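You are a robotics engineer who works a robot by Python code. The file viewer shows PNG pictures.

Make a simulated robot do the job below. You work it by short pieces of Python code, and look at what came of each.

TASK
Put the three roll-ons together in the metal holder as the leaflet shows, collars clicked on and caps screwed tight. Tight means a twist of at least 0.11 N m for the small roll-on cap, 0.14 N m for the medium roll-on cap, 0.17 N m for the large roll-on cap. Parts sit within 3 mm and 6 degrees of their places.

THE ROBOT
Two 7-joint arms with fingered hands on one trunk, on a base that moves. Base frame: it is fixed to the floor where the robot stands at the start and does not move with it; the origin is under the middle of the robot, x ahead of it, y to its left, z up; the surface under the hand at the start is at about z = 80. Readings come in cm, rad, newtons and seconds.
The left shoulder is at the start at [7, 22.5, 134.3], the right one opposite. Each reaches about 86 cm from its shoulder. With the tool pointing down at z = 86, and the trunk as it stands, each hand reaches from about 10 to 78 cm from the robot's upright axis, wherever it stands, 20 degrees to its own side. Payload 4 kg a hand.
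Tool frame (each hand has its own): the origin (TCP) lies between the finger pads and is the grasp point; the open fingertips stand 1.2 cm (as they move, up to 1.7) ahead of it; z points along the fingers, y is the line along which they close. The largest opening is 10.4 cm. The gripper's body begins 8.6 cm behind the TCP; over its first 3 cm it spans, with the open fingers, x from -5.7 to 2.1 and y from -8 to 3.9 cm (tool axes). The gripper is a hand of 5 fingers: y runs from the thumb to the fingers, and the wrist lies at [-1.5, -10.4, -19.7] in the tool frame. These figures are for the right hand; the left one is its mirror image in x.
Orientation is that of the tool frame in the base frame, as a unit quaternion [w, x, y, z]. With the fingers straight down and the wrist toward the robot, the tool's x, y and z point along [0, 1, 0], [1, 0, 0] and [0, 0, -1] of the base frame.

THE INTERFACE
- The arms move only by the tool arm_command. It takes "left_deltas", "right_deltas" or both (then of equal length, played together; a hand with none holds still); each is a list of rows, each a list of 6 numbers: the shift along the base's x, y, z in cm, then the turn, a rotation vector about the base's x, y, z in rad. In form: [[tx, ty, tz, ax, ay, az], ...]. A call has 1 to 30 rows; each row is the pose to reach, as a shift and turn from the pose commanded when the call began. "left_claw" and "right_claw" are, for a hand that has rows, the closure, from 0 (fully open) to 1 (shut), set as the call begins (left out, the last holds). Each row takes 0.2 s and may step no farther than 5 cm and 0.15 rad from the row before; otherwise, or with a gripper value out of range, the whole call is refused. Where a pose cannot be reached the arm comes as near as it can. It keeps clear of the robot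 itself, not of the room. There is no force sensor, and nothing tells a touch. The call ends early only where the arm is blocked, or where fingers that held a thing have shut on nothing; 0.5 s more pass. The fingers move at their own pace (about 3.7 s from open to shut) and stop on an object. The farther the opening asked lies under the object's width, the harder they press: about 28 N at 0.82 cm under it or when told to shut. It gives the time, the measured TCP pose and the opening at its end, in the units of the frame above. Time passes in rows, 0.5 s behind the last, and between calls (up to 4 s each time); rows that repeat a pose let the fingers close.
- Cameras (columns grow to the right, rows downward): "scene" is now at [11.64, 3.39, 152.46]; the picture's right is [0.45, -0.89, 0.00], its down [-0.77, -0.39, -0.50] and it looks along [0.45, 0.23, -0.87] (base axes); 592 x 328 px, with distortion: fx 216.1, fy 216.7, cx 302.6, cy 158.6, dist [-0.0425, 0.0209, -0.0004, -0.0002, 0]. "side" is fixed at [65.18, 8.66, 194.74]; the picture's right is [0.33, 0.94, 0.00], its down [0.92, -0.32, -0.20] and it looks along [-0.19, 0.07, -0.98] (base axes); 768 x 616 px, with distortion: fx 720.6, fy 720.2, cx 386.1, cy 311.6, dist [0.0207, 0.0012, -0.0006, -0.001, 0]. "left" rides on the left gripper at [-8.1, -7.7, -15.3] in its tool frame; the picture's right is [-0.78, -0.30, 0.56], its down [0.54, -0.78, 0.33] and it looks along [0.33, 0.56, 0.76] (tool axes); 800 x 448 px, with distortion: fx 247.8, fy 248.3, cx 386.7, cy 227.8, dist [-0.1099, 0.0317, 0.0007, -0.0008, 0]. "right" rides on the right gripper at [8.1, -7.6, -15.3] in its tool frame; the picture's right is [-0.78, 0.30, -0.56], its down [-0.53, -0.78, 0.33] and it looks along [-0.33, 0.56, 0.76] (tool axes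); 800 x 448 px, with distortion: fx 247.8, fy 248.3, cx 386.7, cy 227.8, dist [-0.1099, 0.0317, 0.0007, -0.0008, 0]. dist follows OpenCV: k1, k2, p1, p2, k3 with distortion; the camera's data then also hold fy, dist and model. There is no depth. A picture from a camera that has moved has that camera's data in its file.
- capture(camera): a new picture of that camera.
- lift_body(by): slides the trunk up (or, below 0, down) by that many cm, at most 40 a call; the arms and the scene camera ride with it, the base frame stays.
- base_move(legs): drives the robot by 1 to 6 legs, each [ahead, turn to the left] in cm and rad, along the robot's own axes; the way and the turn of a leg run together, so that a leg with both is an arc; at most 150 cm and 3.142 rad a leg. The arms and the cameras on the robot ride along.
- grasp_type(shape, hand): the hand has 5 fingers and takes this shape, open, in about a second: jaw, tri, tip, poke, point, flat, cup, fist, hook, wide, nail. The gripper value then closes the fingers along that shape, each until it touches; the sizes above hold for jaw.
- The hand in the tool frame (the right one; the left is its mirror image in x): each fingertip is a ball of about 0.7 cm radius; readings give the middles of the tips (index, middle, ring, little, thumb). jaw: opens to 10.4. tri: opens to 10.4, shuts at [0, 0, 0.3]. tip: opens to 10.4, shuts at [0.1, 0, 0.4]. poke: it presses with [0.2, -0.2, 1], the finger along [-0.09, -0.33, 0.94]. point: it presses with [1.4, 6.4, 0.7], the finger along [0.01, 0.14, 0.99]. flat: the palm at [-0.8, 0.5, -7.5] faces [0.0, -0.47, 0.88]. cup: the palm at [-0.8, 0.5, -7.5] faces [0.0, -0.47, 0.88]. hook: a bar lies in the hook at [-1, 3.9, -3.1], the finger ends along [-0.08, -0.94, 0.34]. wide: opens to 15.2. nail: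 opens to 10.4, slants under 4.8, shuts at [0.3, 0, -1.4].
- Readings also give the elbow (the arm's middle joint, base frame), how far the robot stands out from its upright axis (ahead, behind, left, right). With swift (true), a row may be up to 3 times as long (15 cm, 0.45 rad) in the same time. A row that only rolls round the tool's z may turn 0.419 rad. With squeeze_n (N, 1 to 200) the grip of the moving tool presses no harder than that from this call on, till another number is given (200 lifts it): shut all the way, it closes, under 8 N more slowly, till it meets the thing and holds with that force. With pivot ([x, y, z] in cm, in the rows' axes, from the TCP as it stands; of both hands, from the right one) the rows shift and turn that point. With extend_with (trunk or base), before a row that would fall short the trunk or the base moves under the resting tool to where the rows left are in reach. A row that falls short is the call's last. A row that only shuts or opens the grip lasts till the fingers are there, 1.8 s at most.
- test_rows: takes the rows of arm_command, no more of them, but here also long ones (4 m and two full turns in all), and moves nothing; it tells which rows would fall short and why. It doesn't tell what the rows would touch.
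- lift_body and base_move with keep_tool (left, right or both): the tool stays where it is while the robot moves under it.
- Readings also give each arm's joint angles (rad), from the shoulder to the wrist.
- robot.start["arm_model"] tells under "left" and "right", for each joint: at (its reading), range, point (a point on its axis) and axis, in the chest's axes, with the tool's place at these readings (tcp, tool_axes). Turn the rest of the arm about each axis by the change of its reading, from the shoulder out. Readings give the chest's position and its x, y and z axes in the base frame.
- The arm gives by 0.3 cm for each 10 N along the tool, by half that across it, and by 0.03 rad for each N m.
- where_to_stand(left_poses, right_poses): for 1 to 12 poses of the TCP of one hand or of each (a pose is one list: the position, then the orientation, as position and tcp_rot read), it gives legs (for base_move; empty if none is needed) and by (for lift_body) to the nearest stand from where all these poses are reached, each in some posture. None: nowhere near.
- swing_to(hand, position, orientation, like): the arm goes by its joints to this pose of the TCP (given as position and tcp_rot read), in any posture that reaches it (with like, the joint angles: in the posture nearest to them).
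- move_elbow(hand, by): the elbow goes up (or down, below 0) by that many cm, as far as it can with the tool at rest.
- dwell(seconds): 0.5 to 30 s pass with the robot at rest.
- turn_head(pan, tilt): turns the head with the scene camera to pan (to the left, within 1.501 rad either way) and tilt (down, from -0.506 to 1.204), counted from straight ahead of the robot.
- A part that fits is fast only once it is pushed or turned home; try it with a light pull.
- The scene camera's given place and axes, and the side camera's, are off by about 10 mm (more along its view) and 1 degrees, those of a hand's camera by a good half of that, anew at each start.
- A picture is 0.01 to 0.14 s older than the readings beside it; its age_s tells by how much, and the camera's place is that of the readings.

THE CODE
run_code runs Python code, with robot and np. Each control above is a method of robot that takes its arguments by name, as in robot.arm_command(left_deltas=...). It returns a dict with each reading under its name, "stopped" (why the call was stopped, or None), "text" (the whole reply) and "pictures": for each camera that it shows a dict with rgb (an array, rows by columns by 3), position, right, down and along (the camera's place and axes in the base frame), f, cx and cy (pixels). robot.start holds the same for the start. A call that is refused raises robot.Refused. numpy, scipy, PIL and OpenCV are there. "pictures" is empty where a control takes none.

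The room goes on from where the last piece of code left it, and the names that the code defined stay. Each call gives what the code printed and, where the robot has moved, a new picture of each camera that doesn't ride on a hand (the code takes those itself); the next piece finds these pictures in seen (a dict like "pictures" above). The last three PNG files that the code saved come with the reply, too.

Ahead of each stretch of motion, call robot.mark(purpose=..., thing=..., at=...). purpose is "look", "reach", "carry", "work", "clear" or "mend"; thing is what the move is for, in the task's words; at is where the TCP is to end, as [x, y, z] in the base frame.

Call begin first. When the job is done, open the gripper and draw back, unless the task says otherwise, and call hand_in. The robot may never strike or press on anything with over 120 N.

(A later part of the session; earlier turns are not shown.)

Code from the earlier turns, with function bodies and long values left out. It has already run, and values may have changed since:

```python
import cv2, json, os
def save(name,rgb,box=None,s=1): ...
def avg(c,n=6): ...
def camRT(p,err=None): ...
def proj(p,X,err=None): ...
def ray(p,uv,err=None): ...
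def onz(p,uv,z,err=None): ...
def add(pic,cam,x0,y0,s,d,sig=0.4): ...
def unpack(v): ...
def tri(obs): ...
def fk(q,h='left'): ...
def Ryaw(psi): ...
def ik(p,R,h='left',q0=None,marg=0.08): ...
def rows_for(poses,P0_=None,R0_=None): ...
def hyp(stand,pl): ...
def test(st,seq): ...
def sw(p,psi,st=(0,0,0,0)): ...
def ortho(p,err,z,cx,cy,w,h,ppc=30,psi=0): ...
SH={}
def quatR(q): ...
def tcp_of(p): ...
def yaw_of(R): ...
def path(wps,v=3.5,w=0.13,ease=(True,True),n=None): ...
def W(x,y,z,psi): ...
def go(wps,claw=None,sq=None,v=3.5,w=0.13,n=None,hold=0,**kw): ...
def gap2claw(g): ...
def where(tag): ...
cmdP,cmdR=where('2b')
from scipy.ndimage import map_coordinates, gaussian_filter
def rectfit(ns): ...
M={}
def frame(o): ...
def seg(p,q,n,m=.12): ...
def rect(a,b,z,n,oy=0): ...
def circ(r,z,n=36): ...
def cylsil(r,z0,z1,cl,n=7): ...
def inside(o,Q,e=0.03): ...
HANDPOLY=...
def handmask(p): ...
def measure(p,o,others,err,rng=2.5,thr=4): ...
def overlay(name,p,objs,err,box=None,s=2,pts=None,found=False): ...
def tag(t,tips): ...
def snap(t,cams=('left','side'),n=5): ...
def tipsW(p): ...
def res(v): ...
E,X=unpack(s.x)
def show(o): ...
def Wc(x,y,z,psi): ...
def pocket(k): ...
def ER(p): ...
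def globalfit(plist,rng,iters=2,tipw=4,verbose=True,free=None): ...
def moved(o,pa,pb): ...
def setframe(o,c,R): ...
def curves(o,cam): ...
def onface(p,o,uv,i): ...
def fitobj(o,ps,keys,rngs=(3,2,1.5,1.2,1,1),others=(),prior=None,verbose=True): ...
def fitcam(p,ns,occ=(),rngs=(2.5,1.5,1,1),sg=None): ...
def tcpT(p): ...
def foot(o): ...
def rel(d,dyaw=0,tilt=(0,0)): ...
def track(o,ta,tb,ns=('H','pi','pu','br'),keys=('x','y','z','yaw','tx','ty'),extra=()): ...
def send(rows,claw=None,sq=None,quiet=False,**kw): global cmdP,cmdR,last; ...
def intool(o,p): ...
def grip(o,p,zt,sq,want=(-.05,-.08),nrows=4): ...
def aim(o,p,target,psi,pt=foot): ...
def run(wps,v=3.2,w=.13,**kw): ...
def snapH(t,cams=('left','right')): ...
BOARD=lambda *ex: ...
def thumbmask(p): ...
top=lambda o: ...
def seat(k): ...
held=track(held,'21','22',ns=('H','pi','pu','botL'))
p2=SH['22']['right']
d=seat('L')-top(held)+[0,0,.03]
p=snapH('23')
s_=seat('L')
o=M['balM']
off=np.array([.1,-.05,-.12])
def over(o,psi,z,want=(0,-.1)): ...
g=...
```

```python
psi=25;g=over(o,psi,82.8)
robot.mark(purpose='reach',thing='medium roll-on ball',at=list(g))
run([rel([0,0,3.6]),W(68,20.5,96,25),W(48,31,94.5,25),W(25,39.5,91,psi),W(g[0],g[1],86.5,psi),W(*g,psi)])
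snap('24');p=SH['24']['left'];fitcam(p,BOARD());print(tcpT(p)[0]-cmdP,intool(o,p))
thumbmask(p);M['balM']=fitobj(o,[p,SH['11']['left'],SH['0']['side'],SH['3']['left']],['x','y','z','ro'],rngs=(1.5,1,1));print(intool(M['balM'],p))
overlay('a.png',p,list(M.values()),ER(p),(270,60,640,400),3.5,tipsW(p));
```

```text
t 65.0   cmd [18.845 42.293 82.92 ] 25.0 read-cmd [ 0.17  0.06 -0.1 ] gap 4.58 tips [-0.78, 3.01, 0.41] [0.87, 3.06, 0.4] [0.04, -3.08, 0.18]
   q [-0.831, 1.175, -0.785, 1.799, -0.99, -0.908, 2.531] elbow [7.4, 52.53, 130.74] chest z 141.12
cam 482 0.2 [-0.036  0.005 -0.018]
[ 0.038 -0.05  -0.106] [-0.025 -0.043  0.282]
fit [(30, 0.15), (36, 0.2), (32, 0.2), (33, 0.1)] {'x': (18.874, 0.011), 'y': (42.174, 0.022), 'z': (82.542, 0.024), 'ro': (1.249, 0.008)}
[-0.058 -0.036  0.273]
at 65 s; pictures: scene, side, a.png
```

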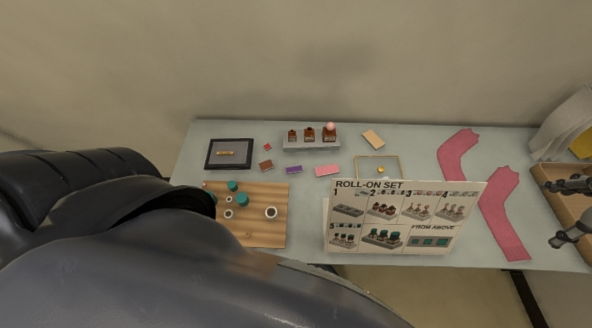

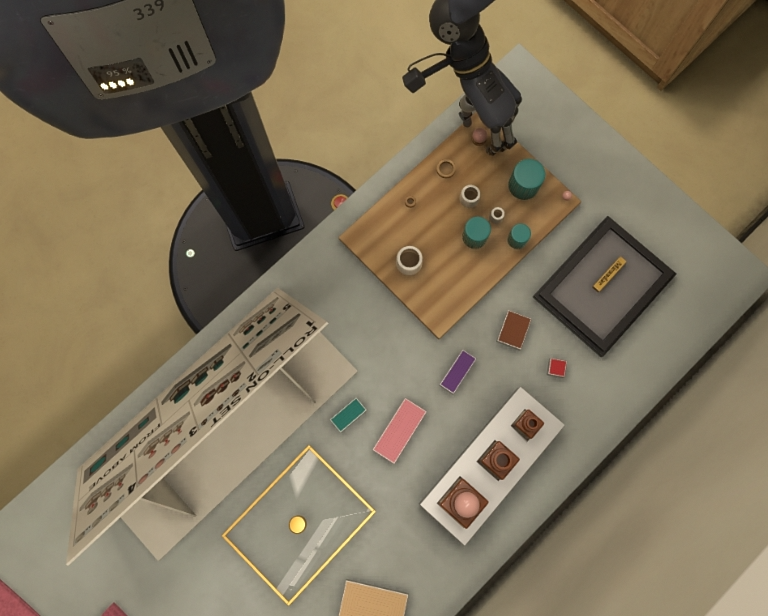

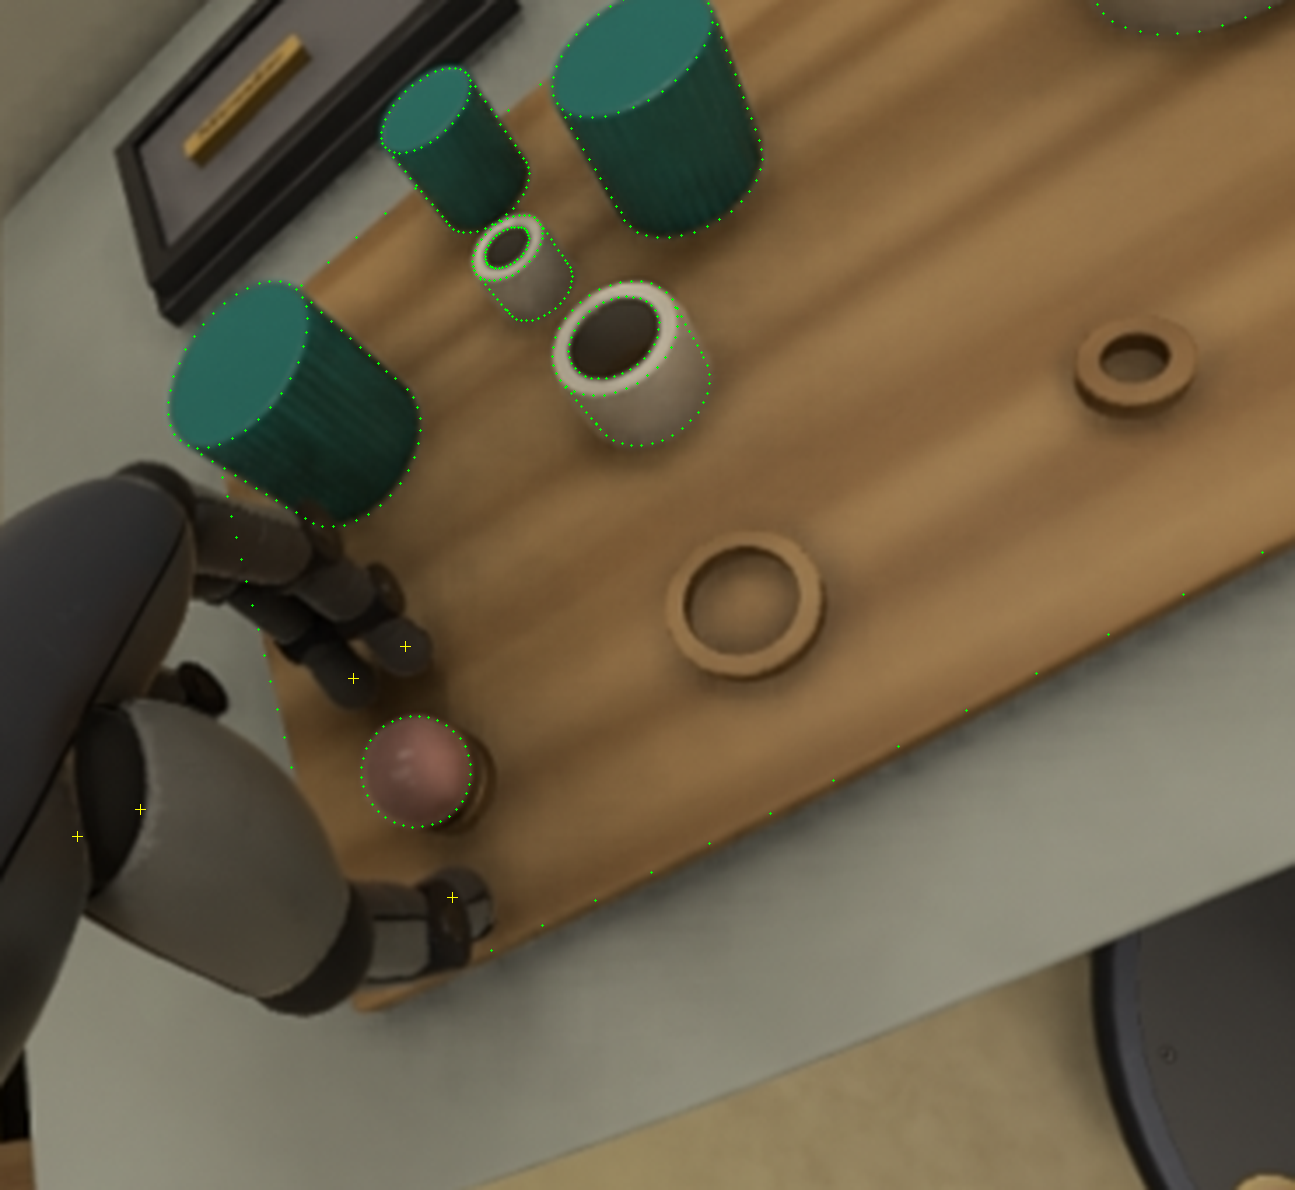

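```python
send([[0]*6],claw=1,sq=8,quiet=True)
snap('25');p=SH['25']['left'];fitcam(p,BOARD('balM'));thumbmask(p)
held=fitobj(M['balM'],[p],['x','y','z'],prior=dict(z=.05));dd=np.linalg.norm(np.array(p['tips'])-intool(held,p),axis=1);print(intool(held,p),dd)
overlay('a.png',p,[held],ER(p),(320,200,470,360),4,tipsW(p));
assert max(dd[[0,1,4]])<2.05 and last['left_finger_gap']>1.6
g=aim(held,p,seat('M')+[0,0,.3],25,top);print(g)
robot.mark(purpose='carry',thing='medium roll-on ball',at=list(g))
run([rel([0,0,4]),W(25,40,91,25),W(64,27.3,94.5,25),W(g[0],g[1],g[2]+1.6,25),W(*g,25)])
p=snapH('26');thumbmask(p);held=track(held,'25','26',ns=('H','pi','pu','botL','botM','balL'));print(top(held)-seat('M'))
overlay('b.png',p,[M[n] for n in('H','botL','botM','botS','balL')]+[held],ER(p),(300,160,600,400),4,tipsW(p));
```

```text
t 66.9   cmd [18.845 42.293 82.92 ] 25.0 read-cmd [ 0.18 -0.12 -0.12] gap 1.75 tips [-0.96, 1.54, 0.42] [0.9, 1.71, 0.41] [0.05, -1.82, 0.27]
cam 462 0.2 [-0.016 -0.064 -0.013]
fit [(21, 0.2)] {'x': (18.92, 0.024), 'y': (42.212, 0.038), 'z': (82.548, 0.049)}
[0.037 0.006 0.231] [1.839 1.918 6.679 7.781 1.827]
[70.211 25.222 90.98 ]
t 71.8   cmd [70.211 25.222 90.98 ] 25.0 read-cmd [ 0.32  0.01 -0.13] gap 1.76 tips [-0.96, 1.54, 0.42] [0.9, 1.71, 0.41] [0.05, -1.82, 0.27]
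   q [0.522, 0.473, -0.785, 1.316, 0.113, -1.11, 1.129] elbow [33.14, 36.32, 115.98] chest z 141.37
cam 257 0.2 [-0.042 -0.06   0.009]
carried [70.351 25.217 90.679]
fit [(23, 0.1)] {'x': (70.355, 0.031), 'y': (25.209, 0.06), 'z': (90.673, 0.085)}
tcp [70.36  25.181 90.911] off cmd [ 0.149 -0.04  -0.07 ] in tool [0.028 0.007 0.237]
[ 0.054 -0.049  0.304]
at 72 s; pictures: scene, side, a.png, b.png
```

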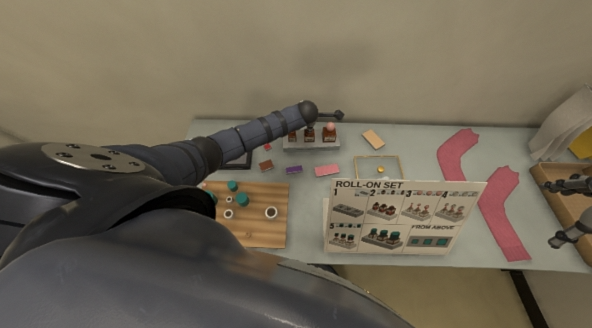

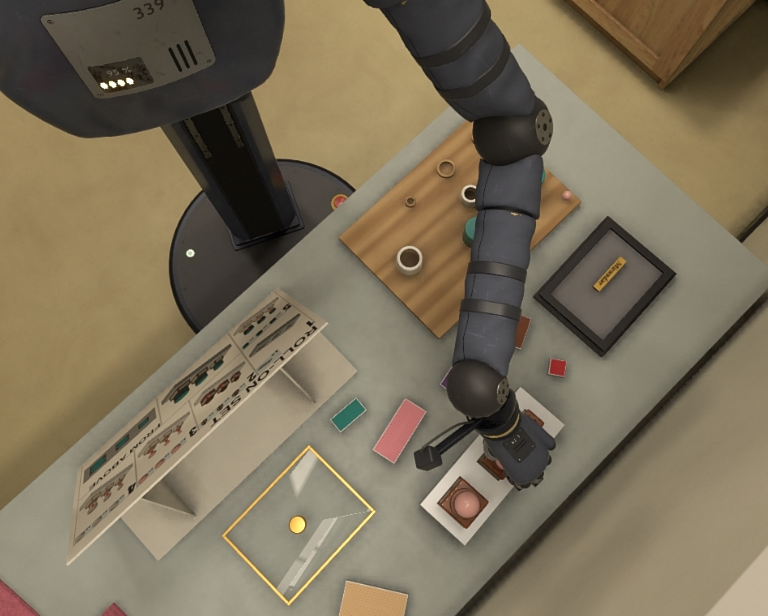

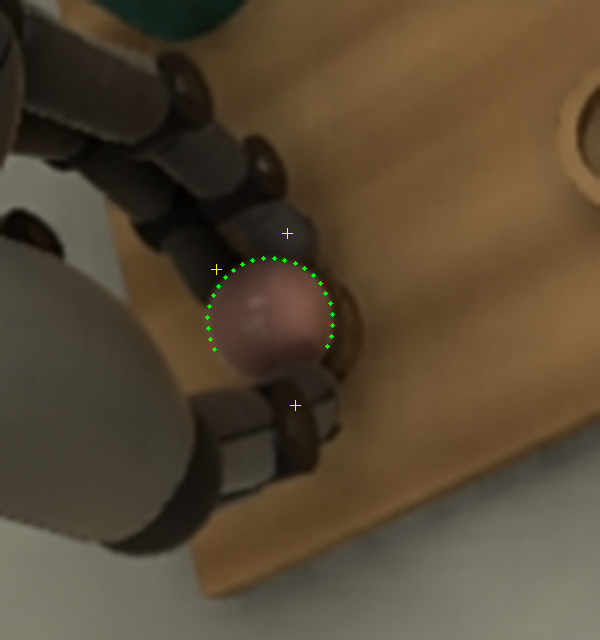

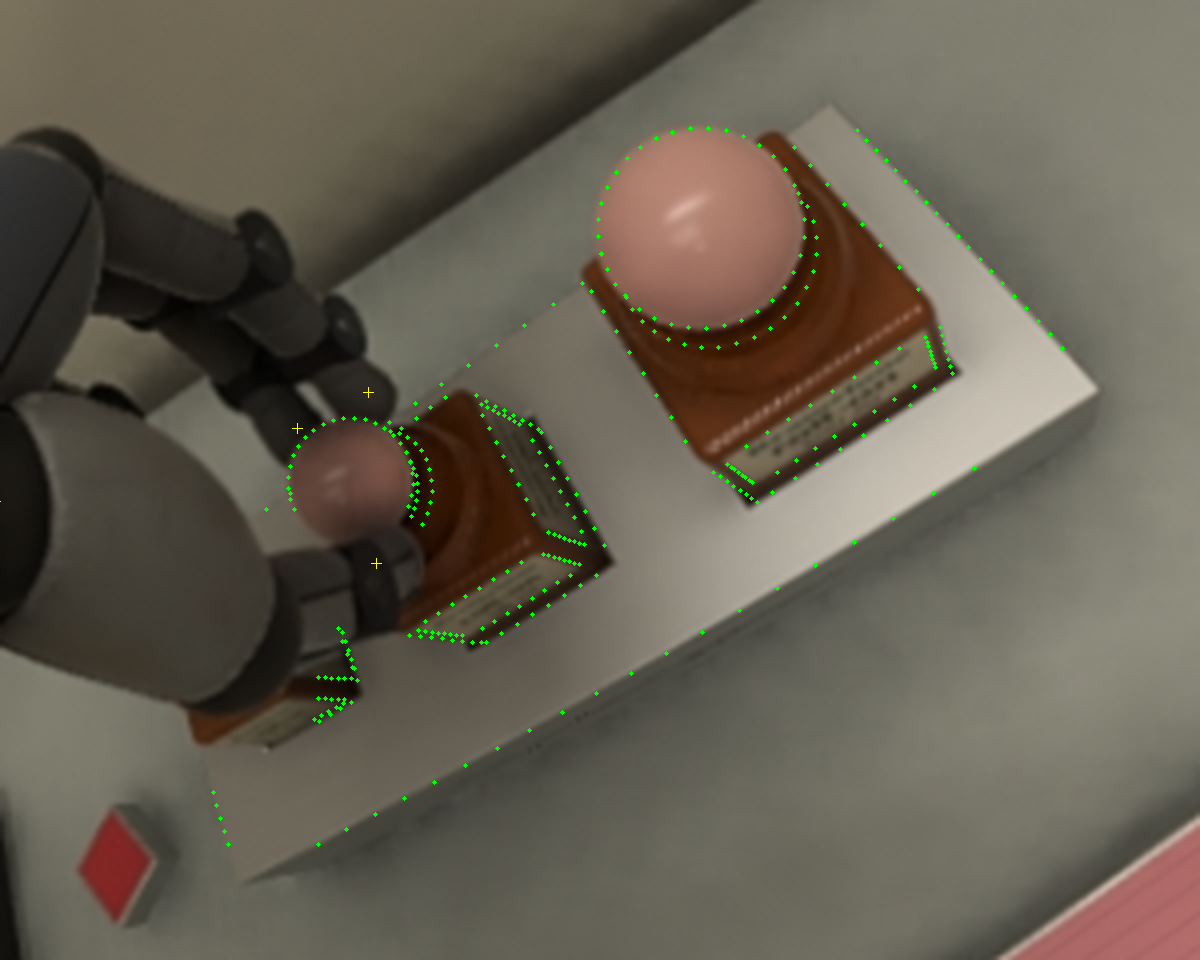

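```python
d=seat('M')-top(held)+[0,0,.03]
go([rel(d)],n=2,quiet=True)
robot.mark(purpose='clear',thing='medium roll-on ball',at=[70.3,25.2,94])
send([[0]*6],claw=gap2claw(3.5),quiet=True)
p=snapH('27');thumbmask(p);fitcam(p,('H','pi','pu','botL','botM','balL'),[held])
s_=seat('M');M['balM']=fitobj(dict(held,x=s_[0],y=s_[1],z=s_[2]),[p],['x','y','z'],prior=dict(x=.05,y=.05));print(top(M['balM'])-seat('M'))
assert np.linalg.norm(top(M['balM'])-seat('M'))<.25
o=M['balS'];off=np.array([.05,-.05,-.1]);g=over(o,0,84.5)
robot.mark(purpose='reach',thing='small roll-on ball',at=[g[0],g[1],82.2])
run([rel([0,0,3]),W(64,29,94.5,22),W(38,49.5,90,2),W(g[0],g[1],86.5,0),W(*g,0)])
snap('28');p=SH['28']['left'];fitcam(p,BOARD());print(tcpT(p)[0]-cmdP,intool(o,p))
overlay('a.png',p,list(M.values()),ER(p),(270,100,640,440),3.5,tipsW(p));
save('b.png',p['rgb'],(350,240,460,350),8)
```

```text
t 72.5   cmd [70.158 25.271 90.706] 25.0 read-cmd [ 0.24 -0.06 -0.09] gap 1.76 tips [-0.96, 1.54, 0.42] [0.9, 1.71, 0.41] [0.05, -1.82, 0.27]
t 74.0   cmd [70.158 25.271 90.706] 25.0 read-cmd [ 0.07  0.03 -0.07] gap 3.39 tips [-0.89, 2.44, 0.39] [0.79, 2.45, 0.36] [-0.03, -2.56, 0.35]
cam 246 0.3 [-0.059 -0.05  -0.043]
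fit [(32, 0.1)] {'x': (70.287, 0.02), 'y': (25.265, 0.042), 'z': (90.306, 0.064)}
[-0.014  0.007 -0.062]
t 78.2   cmd [33.595 52.348 84.6  ] -0.0 read-cmd [ 0.14 -0.07 -0.19] gap 3.4 tips [-0.89, 2.44, 0.39] [0.79, 2.45, 0.36] [-0.03, -2.56, 0.35]
   q [-0.766, 1.281, -0.394, 1.531, -1.538, -0.243, 2.834] elbow [11.35, 53.71, 132.73] chest z 141.35
cam 336 0.3 [-0.052 -0.003  0.016]
[ 0.035 -0.188 -0.249] [ 0.131 -0.081  2.253]
at 78 s; pictures: scene, side, a.png, b.png
```

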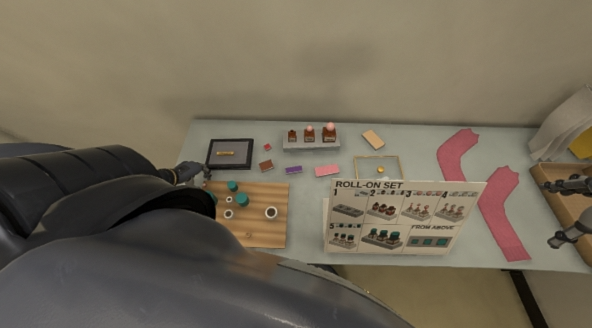

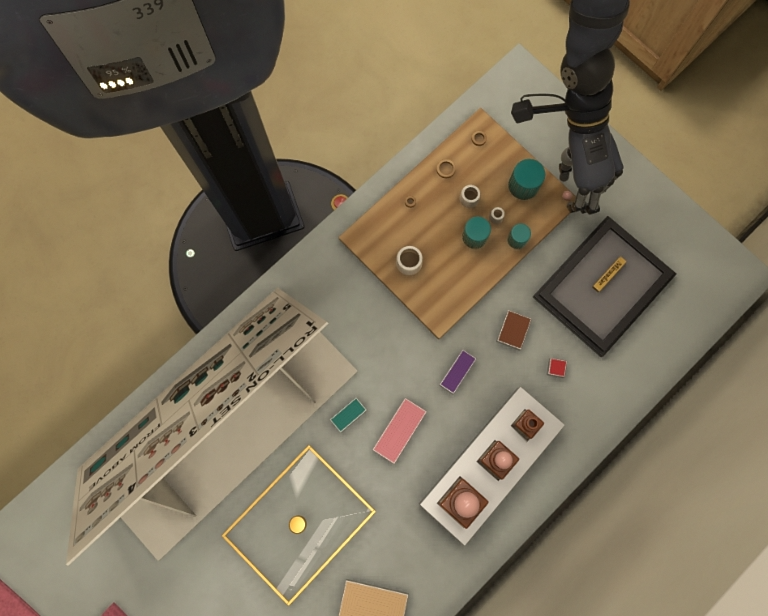

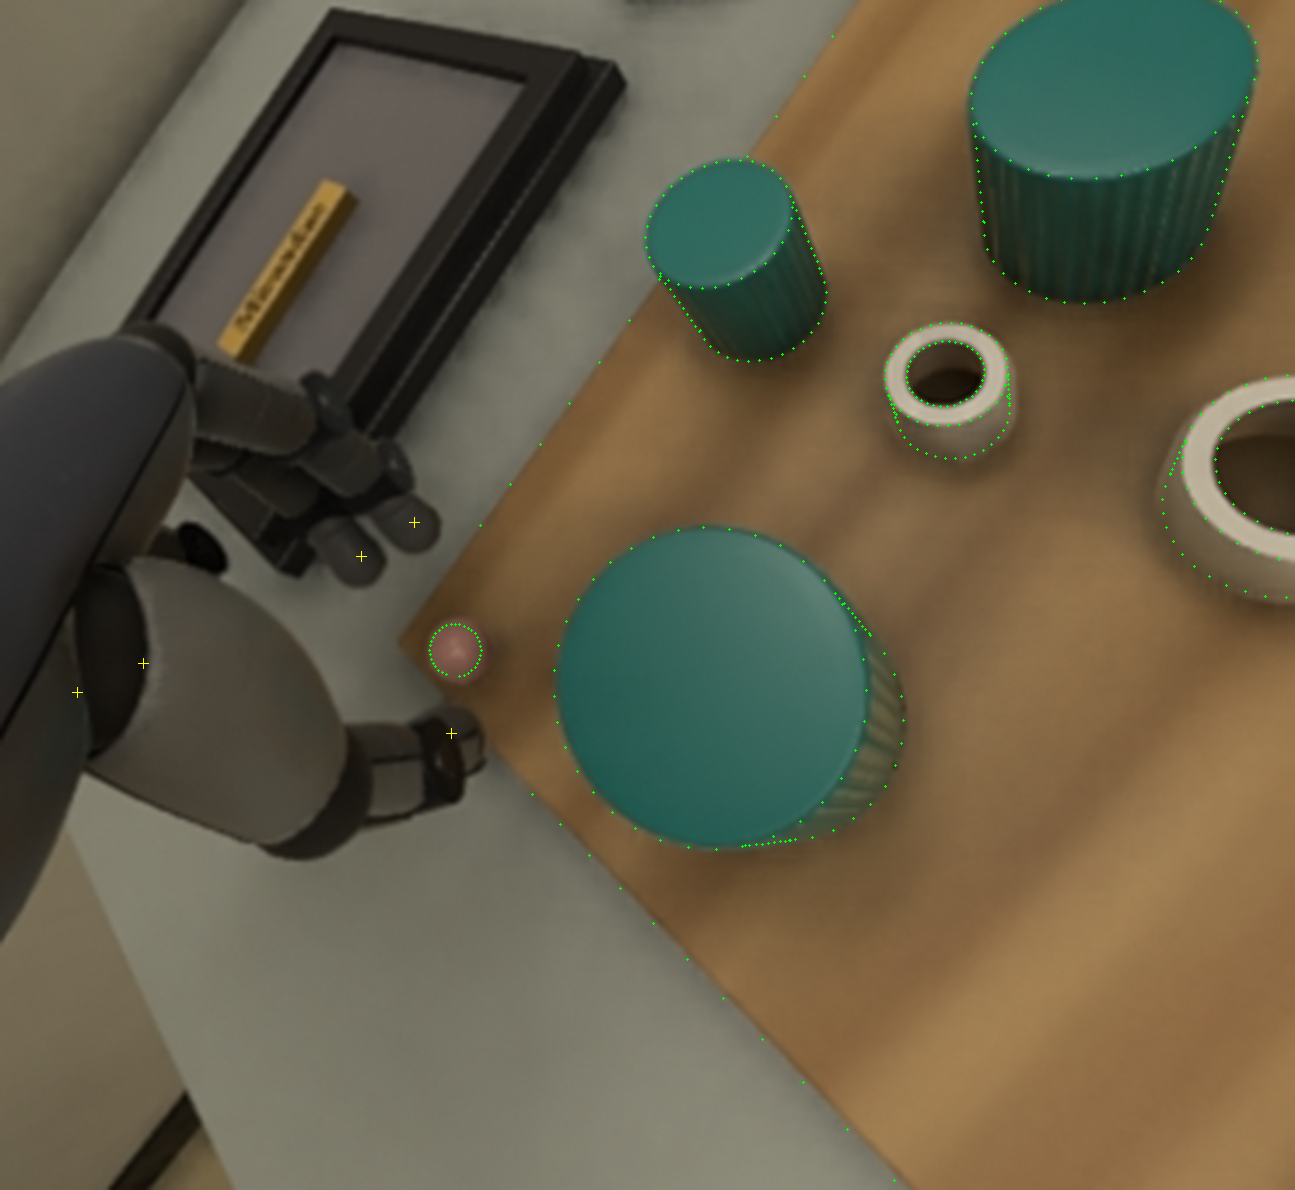

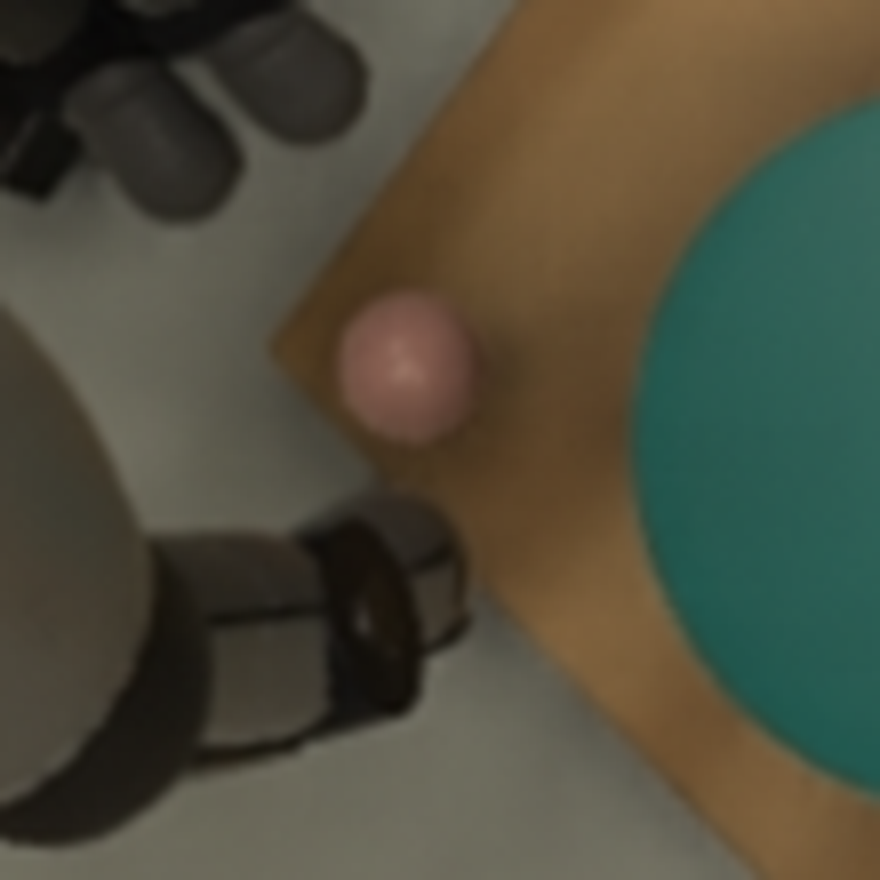

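```python
thumbmask(p)
S0=SH['0']['side']
print(tri([(p,[350+410/8-.5,240+366/8-.5],ER(p)),(S0,[330+1187/5-.5,100+476/5-.5],ER(S0))]))
o=fitobj(dict(M['balS'],ro=.78,z=82.0,x=33.6,y=52.3),[p,S0,SH['20']['side'],SH['2b']['left']],['x','y','z','ro'],rngs=(2,1.5,1.2,1,1))
print(intool(o,p))
overlay('a.png',p,[o,M['board']],ER(p),(360,250,440,320),9)
overlay('b.png',SH['20']['side'],[o,M['board'],M['capL']],ER(S0),(535,165,595,225),12)
bd=fitobj(M['board'],[p,S0,SH['24']['left'],SH['11']['left']],['x','y','z','yaw','a','b'],rngs=(1.5,1,1))
for n in ['capL','capM','capS']: fitobj(M[n],[p,S0,SH['24']['left']],['x','y','z','h','ro'],rngs=(1.5,1,1));print(show(M[n]))
```

```text
(array([33.574, 52.321, 81.922]), [array([-0.4,  0.2]), array([-0.2,  0.1])])
fit [(20, 0.4), (35, 0.2), (35, 0.1), (36, 0.1)] {'x': (33.567, 0.015), 'y': (52.241, 0.026), 'z': (82.205, 0.051), 'ro': (0.637, 0.01)}
[ 0.074 -0.059  2.147]
fit [(27, 0.2), (74, 0.2), (37, 0.2), (49, 0.2)] {'x': (31.305, 0.01), 'y': (34.171, 0.012), 'z': (80.996, 0.022), 'yaw': (24.699, 0.05), 'a': (23.845, 0.019), 'b': (33.823, 0.022)}
fit [(34, 0.4), (70, 0.2), (68, 0.2)] {'x': (29.272, 0.01), 'y': (46.332, 0.014), 'z': (86.2, 0.018), 'h': (5.138, 0.034), 'ro': (2.557, 0.007)}
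{'type': 'cap', 'x': 29.271, 'y': 46.359, 'z': 86.205, 'ro': 2.555, 'h': 5.245, 'tx': 0.0, 'ty': 0.0}
fit [(62, 0.35), (67, 0.2), (64, 0.2)] {'x': (35.057, 0.011), 'y': (35.301, 0.008), 'z': (85.402, 0.013), 'h': (4.394, 0.028), 'ro': (2.039, 0.006)}
{'type': 'cap', 'x': 35.05, 'y': 35.29, 'z': 85.407, 'ro': 2.028, 'h': 4.448, 'tx': 0.0, 'ty': 0.0}
fit [(72, 0.2), (67, 0.2), (69, 0.2)] {'x': (37.838, 0.013), 'y': (41.799, 0.007), 'z': (84.692, 0.016), 'h': (3.674, 0.033), 'ro': (1.594, 0.006)}
{'type': 'cap', 'x': 37.85, 'y': 41.808, 'z': 84.646, 'ro': 1.58, 'h': 3.686, 'tx': 0.0, 'ty': 0.0}
at 78 s; pictures: a.png, b.png
```

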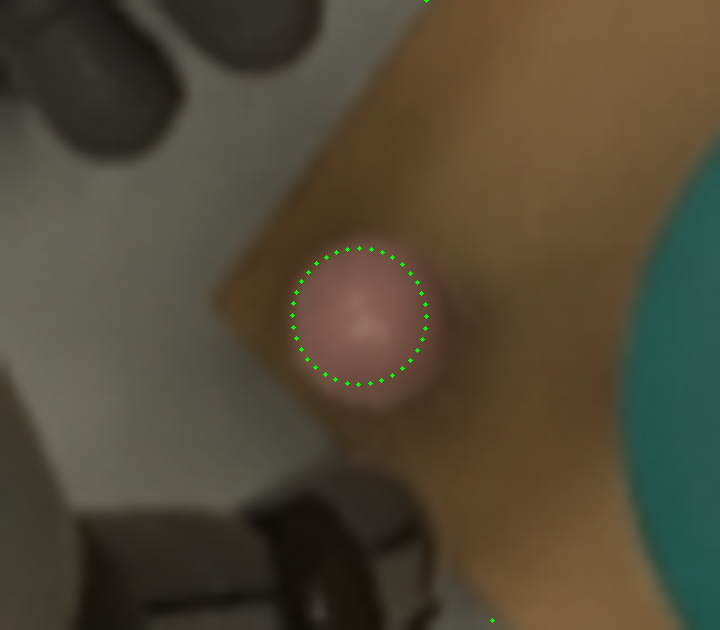

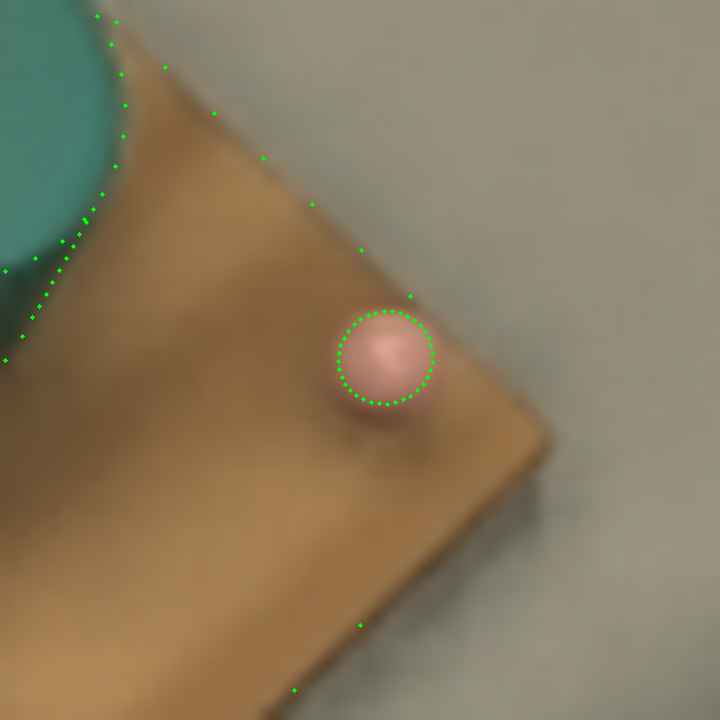

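```python
def pinkpic(p):
    q=dict(p);I=gaussian_filter(p['rgb'].astype(float),(.4,.4,0));v=(I[...,0]+I[...,2]-2*I[...,1])/(I.sum(-1)+1)*600
    q['sm']=np.stack([v,v*0,v*0],-1);return q
o=fitobj(dict(M['balS'],ro=.8,z=81.85,x=33.6,y=52.33),[pinkpic(q) for q in (p,S0,SH['20']['side'],SH['2b']['left'],SH['0']['left'])],['x','y','z','ro'],rngs=(2,1.5,1.2,1,1))
print(intool(o,p))
o2=fitobj(dict(o,z=80.98+o['ro']),[pinkpic(q) for q in (p,S0)],['x','y'],rngs=(2,1.5,1.2,1,1));print(intool(o2,p))
overlay('a.png',p,[o2,M['board']],ER(p),(360,250,440,320),9)
T,Rt=tcpT(p);d=Rt@(intool(o2,p)-[-.03,0.05,.4]);print(d)
print(robot.test_rows(left_deltas=path([rel(d)],1.)+rows_for([rel(d+[0,0,5])]))['text'])
```

```text
fit [(32, 0.3), (36, 0.1), (36, 0.1), (34, 0.2), (35, 0.2)] {'x': (33.588, 0.012), 'y': (52.311, 0.018), 'z': (81.921, 0.038), 'ro': (0.812, 0.008)}
[ 0.143 -0.037  2.43 ]
fit [(31, 0.3), (36, 0.1)] {'x': (33.595, 0.017), 'y': (52.362, 0.016)}
[ 0.193 -0.029  2.56 ]
[-0.084  0.23  -2.159]
every row is in reach
left fingertips at the last pose, as now bent (base frame): [[36.1, 51.7, 87.0], [36.2, 53.5, 87.0], [33.0, 55.1, 93.0], [32.9, 56.3, 93.6], [31.1, 52.6, 87.1]]
at 78 s; pictures: scene, side, a.png
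```

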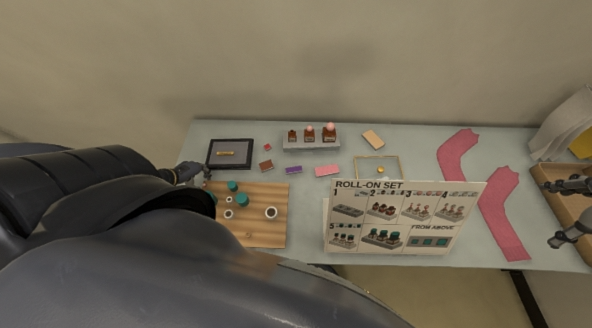

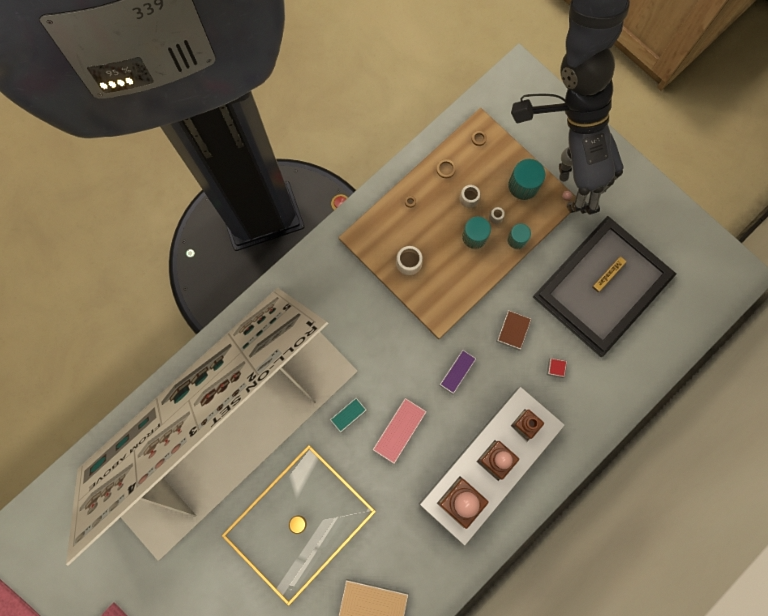

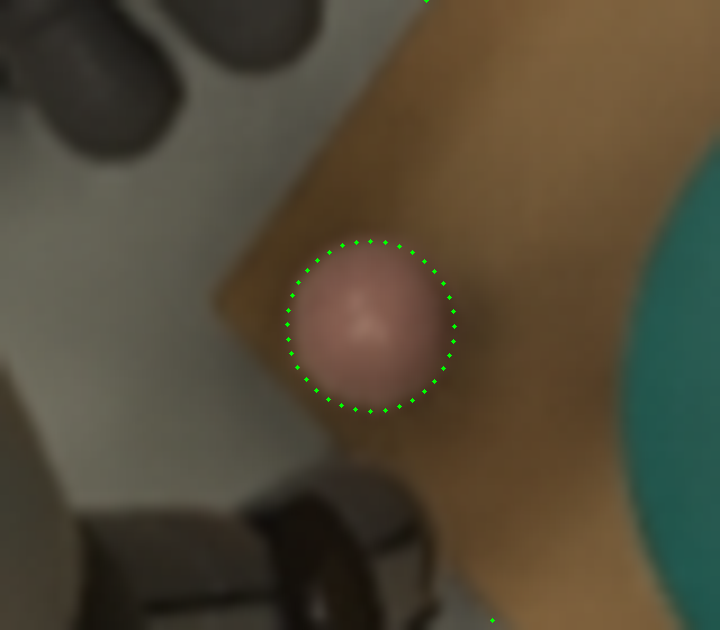

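```python
M['balS']=dict(o2,ro=.79,z=81.83,y=52.345)
go([rel([-.08,.18,-1.]),rel([-.08,.19,-2.13])],claw=gap2claw(2.6),v=.9)
snap('29');p=SH['29']['left'];fitcam(p,BOARD());thumbmask(p)
o=fitobj(M['balS'],[pinkpic(p)],['x','y'],rngs=(2,1.5,1.2,1,1));print(tcpT(p)[0],intool(o,p))
overlay('a.png',p,[o,M['board'],M['capL']],ER(p),(330,220,470,350),8,tipsW(p));
```

```text
t 79.6   cmd [33.515 52.538 82.47 ] -0.0 read-cmd [ 0.04 -0.01 -0.16] gap 2.7 tips [-0.81, 2.02, 0.38] [0.94, 2.02, 0.25] [-0.08, -2.16, 0.33]
   q [-0.66, 1.218, -0.469, 1.447, -1.702, -0.223, 2.957] elbow [10.89, 53.3, 130.58] chest z 141.35
cam 319 0.3 [ 0.004 -0.02   0.032]
fit [(19, 0.3)] {'x': (33.576, 0.026), 'y': (52.361, 0.023)}
[33.531 52.432 82.358] [-0.072  0.045  0.528]
at 80 s; pictures: scene, side, a.png
```

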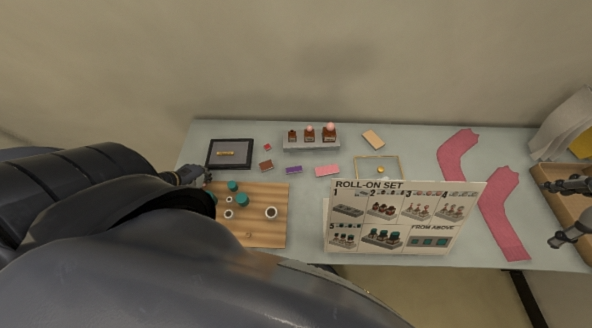

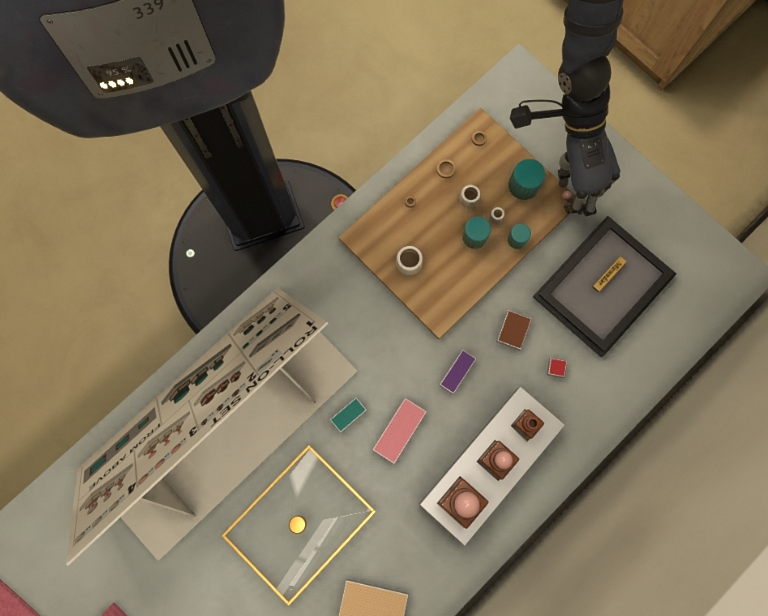

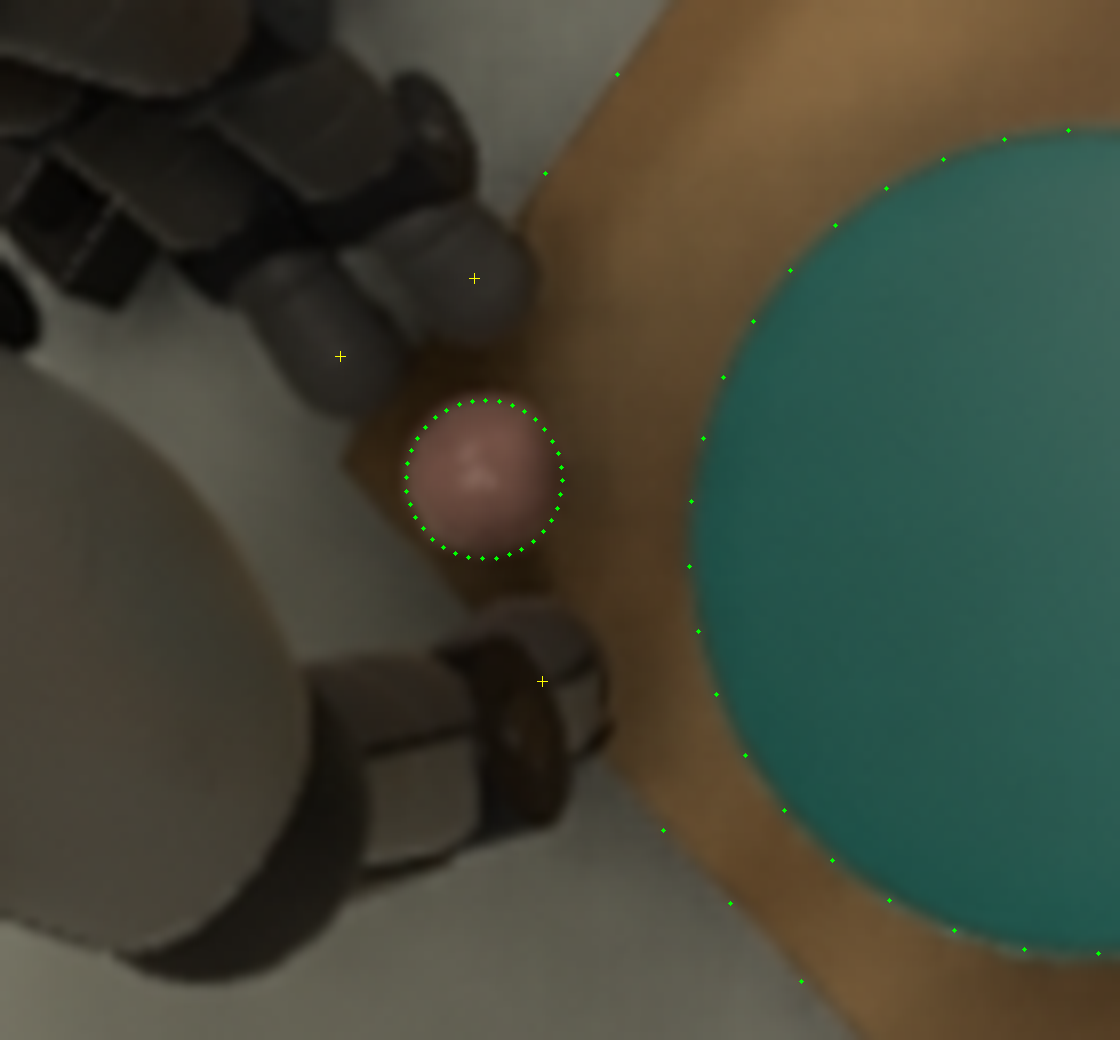

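```python
send([[0,-.03,-.19,0,0,0]]*5,claw=1,sq=6)
snap('30');p=SH['30']['left'];fitcam(p,BOARD());thumbmask(p)
held=fitobj(o,[pinkpic(p)],['x','y'],rngs=(3,2,1.5,1.2,1,1));dd=np.linalg.norm(np.array(p['tips'])-intool(held,p),axis=1);print(tcpT(p)[0],intool(held,p),dd)
overlay('a.png',p,[held,M['board'],M['capL']],ER(p),(330,220,470,350),8,tipsW(p));
```

```text
t 81.0   cmd [33.515 52.508 82.28 ] -0.0 read-cmd [ 0.04 -0.12  0.02] gap 0.85 tips [-0.88, 1.3, 0.4] [0.89, 0.94, 0.31] [0.0, -1.25, 0.35]
   q [-0.651, 1.215, -0.476, 1.44, -1.71, -0.222, 2.964] elbow [10.86, 53.0, 130.63] chest z 141.35
cam 312 0.3 [ 0.011 -0.028  0.035]
fit [(13, 0.3)] {'x': (33.803, 0.033), 'y': (52.25, 0.028)}
[33.531 52.455 82.214] [-0.207  0.271  0.383] [1.229 1.287 6.733 7.777 1.536]
at 81 s; pictures: scene, side, a.png
```

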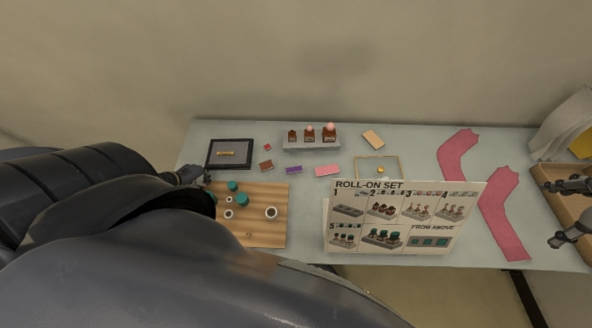

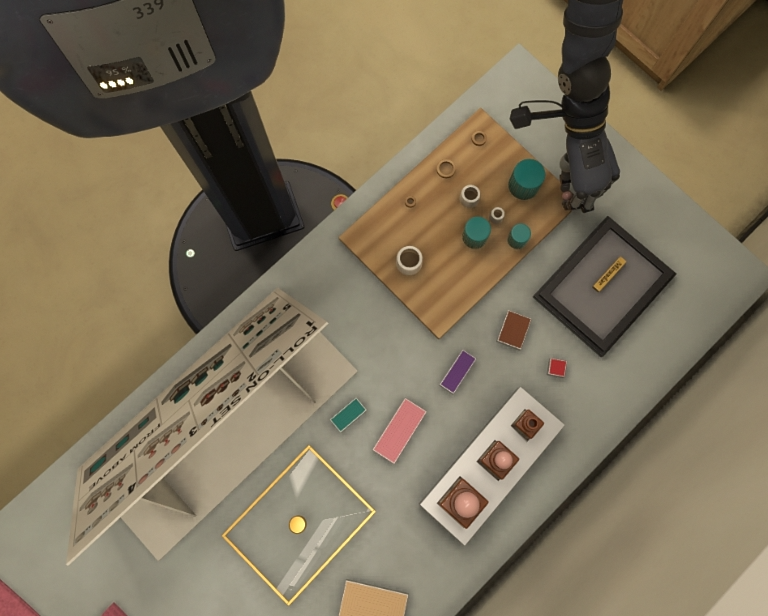

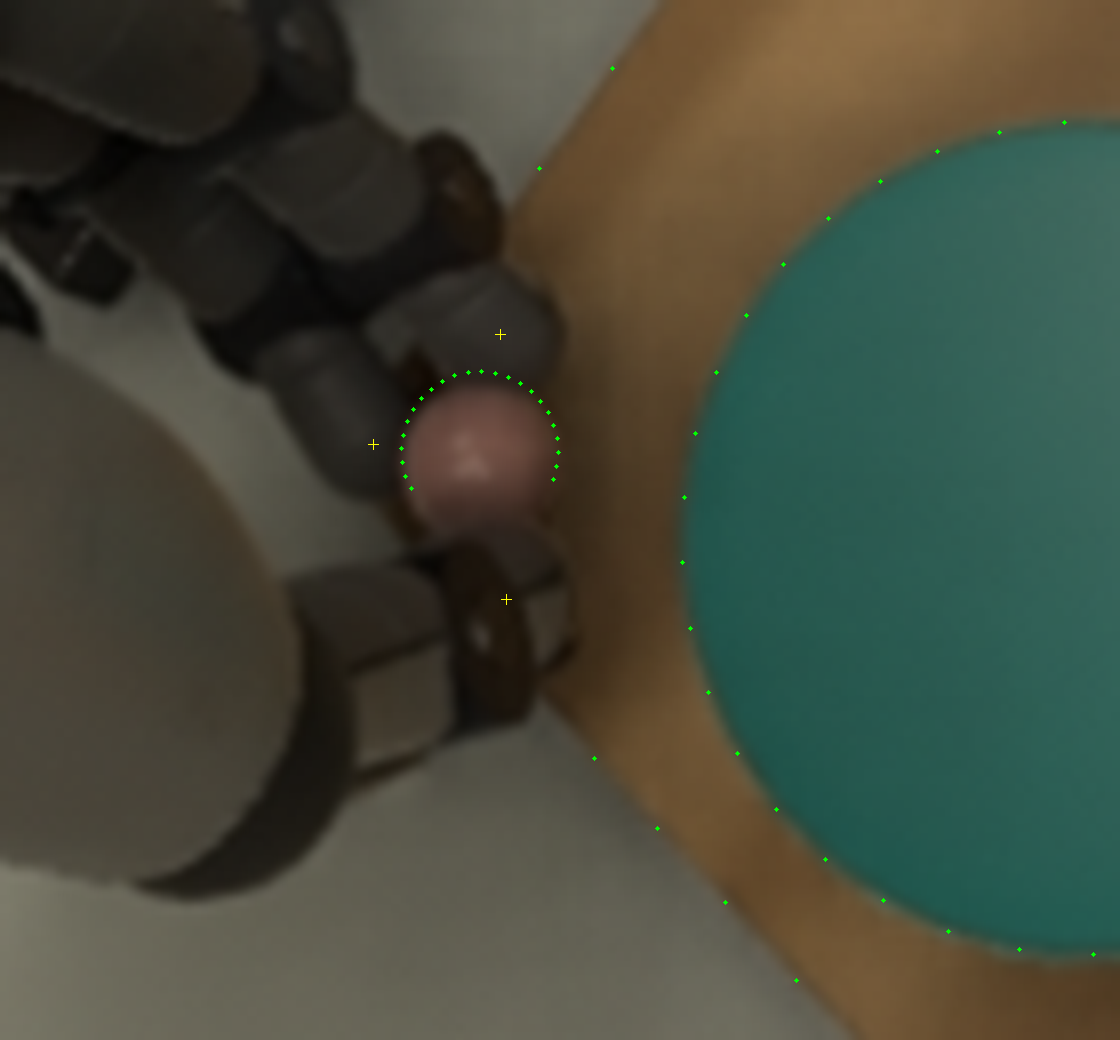

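```python
T,Rt=tcpT(p);c=T+Rt@[-.18,.15,.38];held=fitobj(dict(held,x=c[0],y=c[1]),[p],['x','y'],rngs=(1.5,1,1));print(intool(held,p))
g=aim(held,p,seat('S')+[0,0,.45],15,top);print(g)
robot.mark(purpose='carry',thing='small roll-on ball',at=list(g))
run([rel([.1,0,4.5]),W(39,49.5,90,3),W(62,34.5,93.5,14),W(g[0],g[1],g[2]+1.6,15),W(*g,15)],v=2.8)
p=snapH('31');thumbmask(p);held=track(held,'30','31',ns=('H','pi','pu','botL','botM','balL','balM'));print(top(held)-seat('S'))
b=fitobj(M['botS'],[p,SH['28']['side'],SH['19']['left']],['x','y','z','yaw'],rngs=(1.5,1,1),others=[M['H'],held]);print(top(M['botS']))
overlay('b.png',p,[M[n] for n in('H','botL','botM','botS','balL','balM')]+[held],ER(p),(330,180,530,360),6,tipsW(p));
```

```text
fit [(20, 0.15)] {'x': (33.661, 0.024), 'y': (52.284, 0.019)}
[-0.173  0.129  0.384]
[66.566 31.533 90.36 ]
t 85.5   cmd [66.566 31.533 90.36 ] 15.0 read-cmd [ 0.1  -0.13 -0.15] gap 0.79 tips [-0.89, 1.17, 0.44] [0.89, 0.94, 0.31] [0.06, -1.17, 0.3]
   q [0.438, 0.721, -0.824, 1.443, 0.278, -0.908, 1.007] elbow [29.14, 43.31, 118.48] chest z 141.33
cam 319 0.3 [-0.062 -0.008  0.013]
carried [66.711 31.43  89.958]
fit [(19, 0.2)] {'x': (66.724, 0.044), 'y': (31.411, 0.059), 'z': (89.972, 0.091)}
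tcp [66.541 31.562 90.341] off cmd [-0.025  0.029 -0.019] in tool [-0.194  0.137  0.369]
[-0.112  0.012  0.525]
fit [(54, 0.25), (57, 0.3), (54, 0.25)] {'x': (66.827, 0.014), 'y': (31.432, 0.024), 'z': (88.978, 0.043), 'yaw': (28.11, 0.421)}
[66.835 31.399 88.957]
at 85 s; pictures: scene, side, b.png
```

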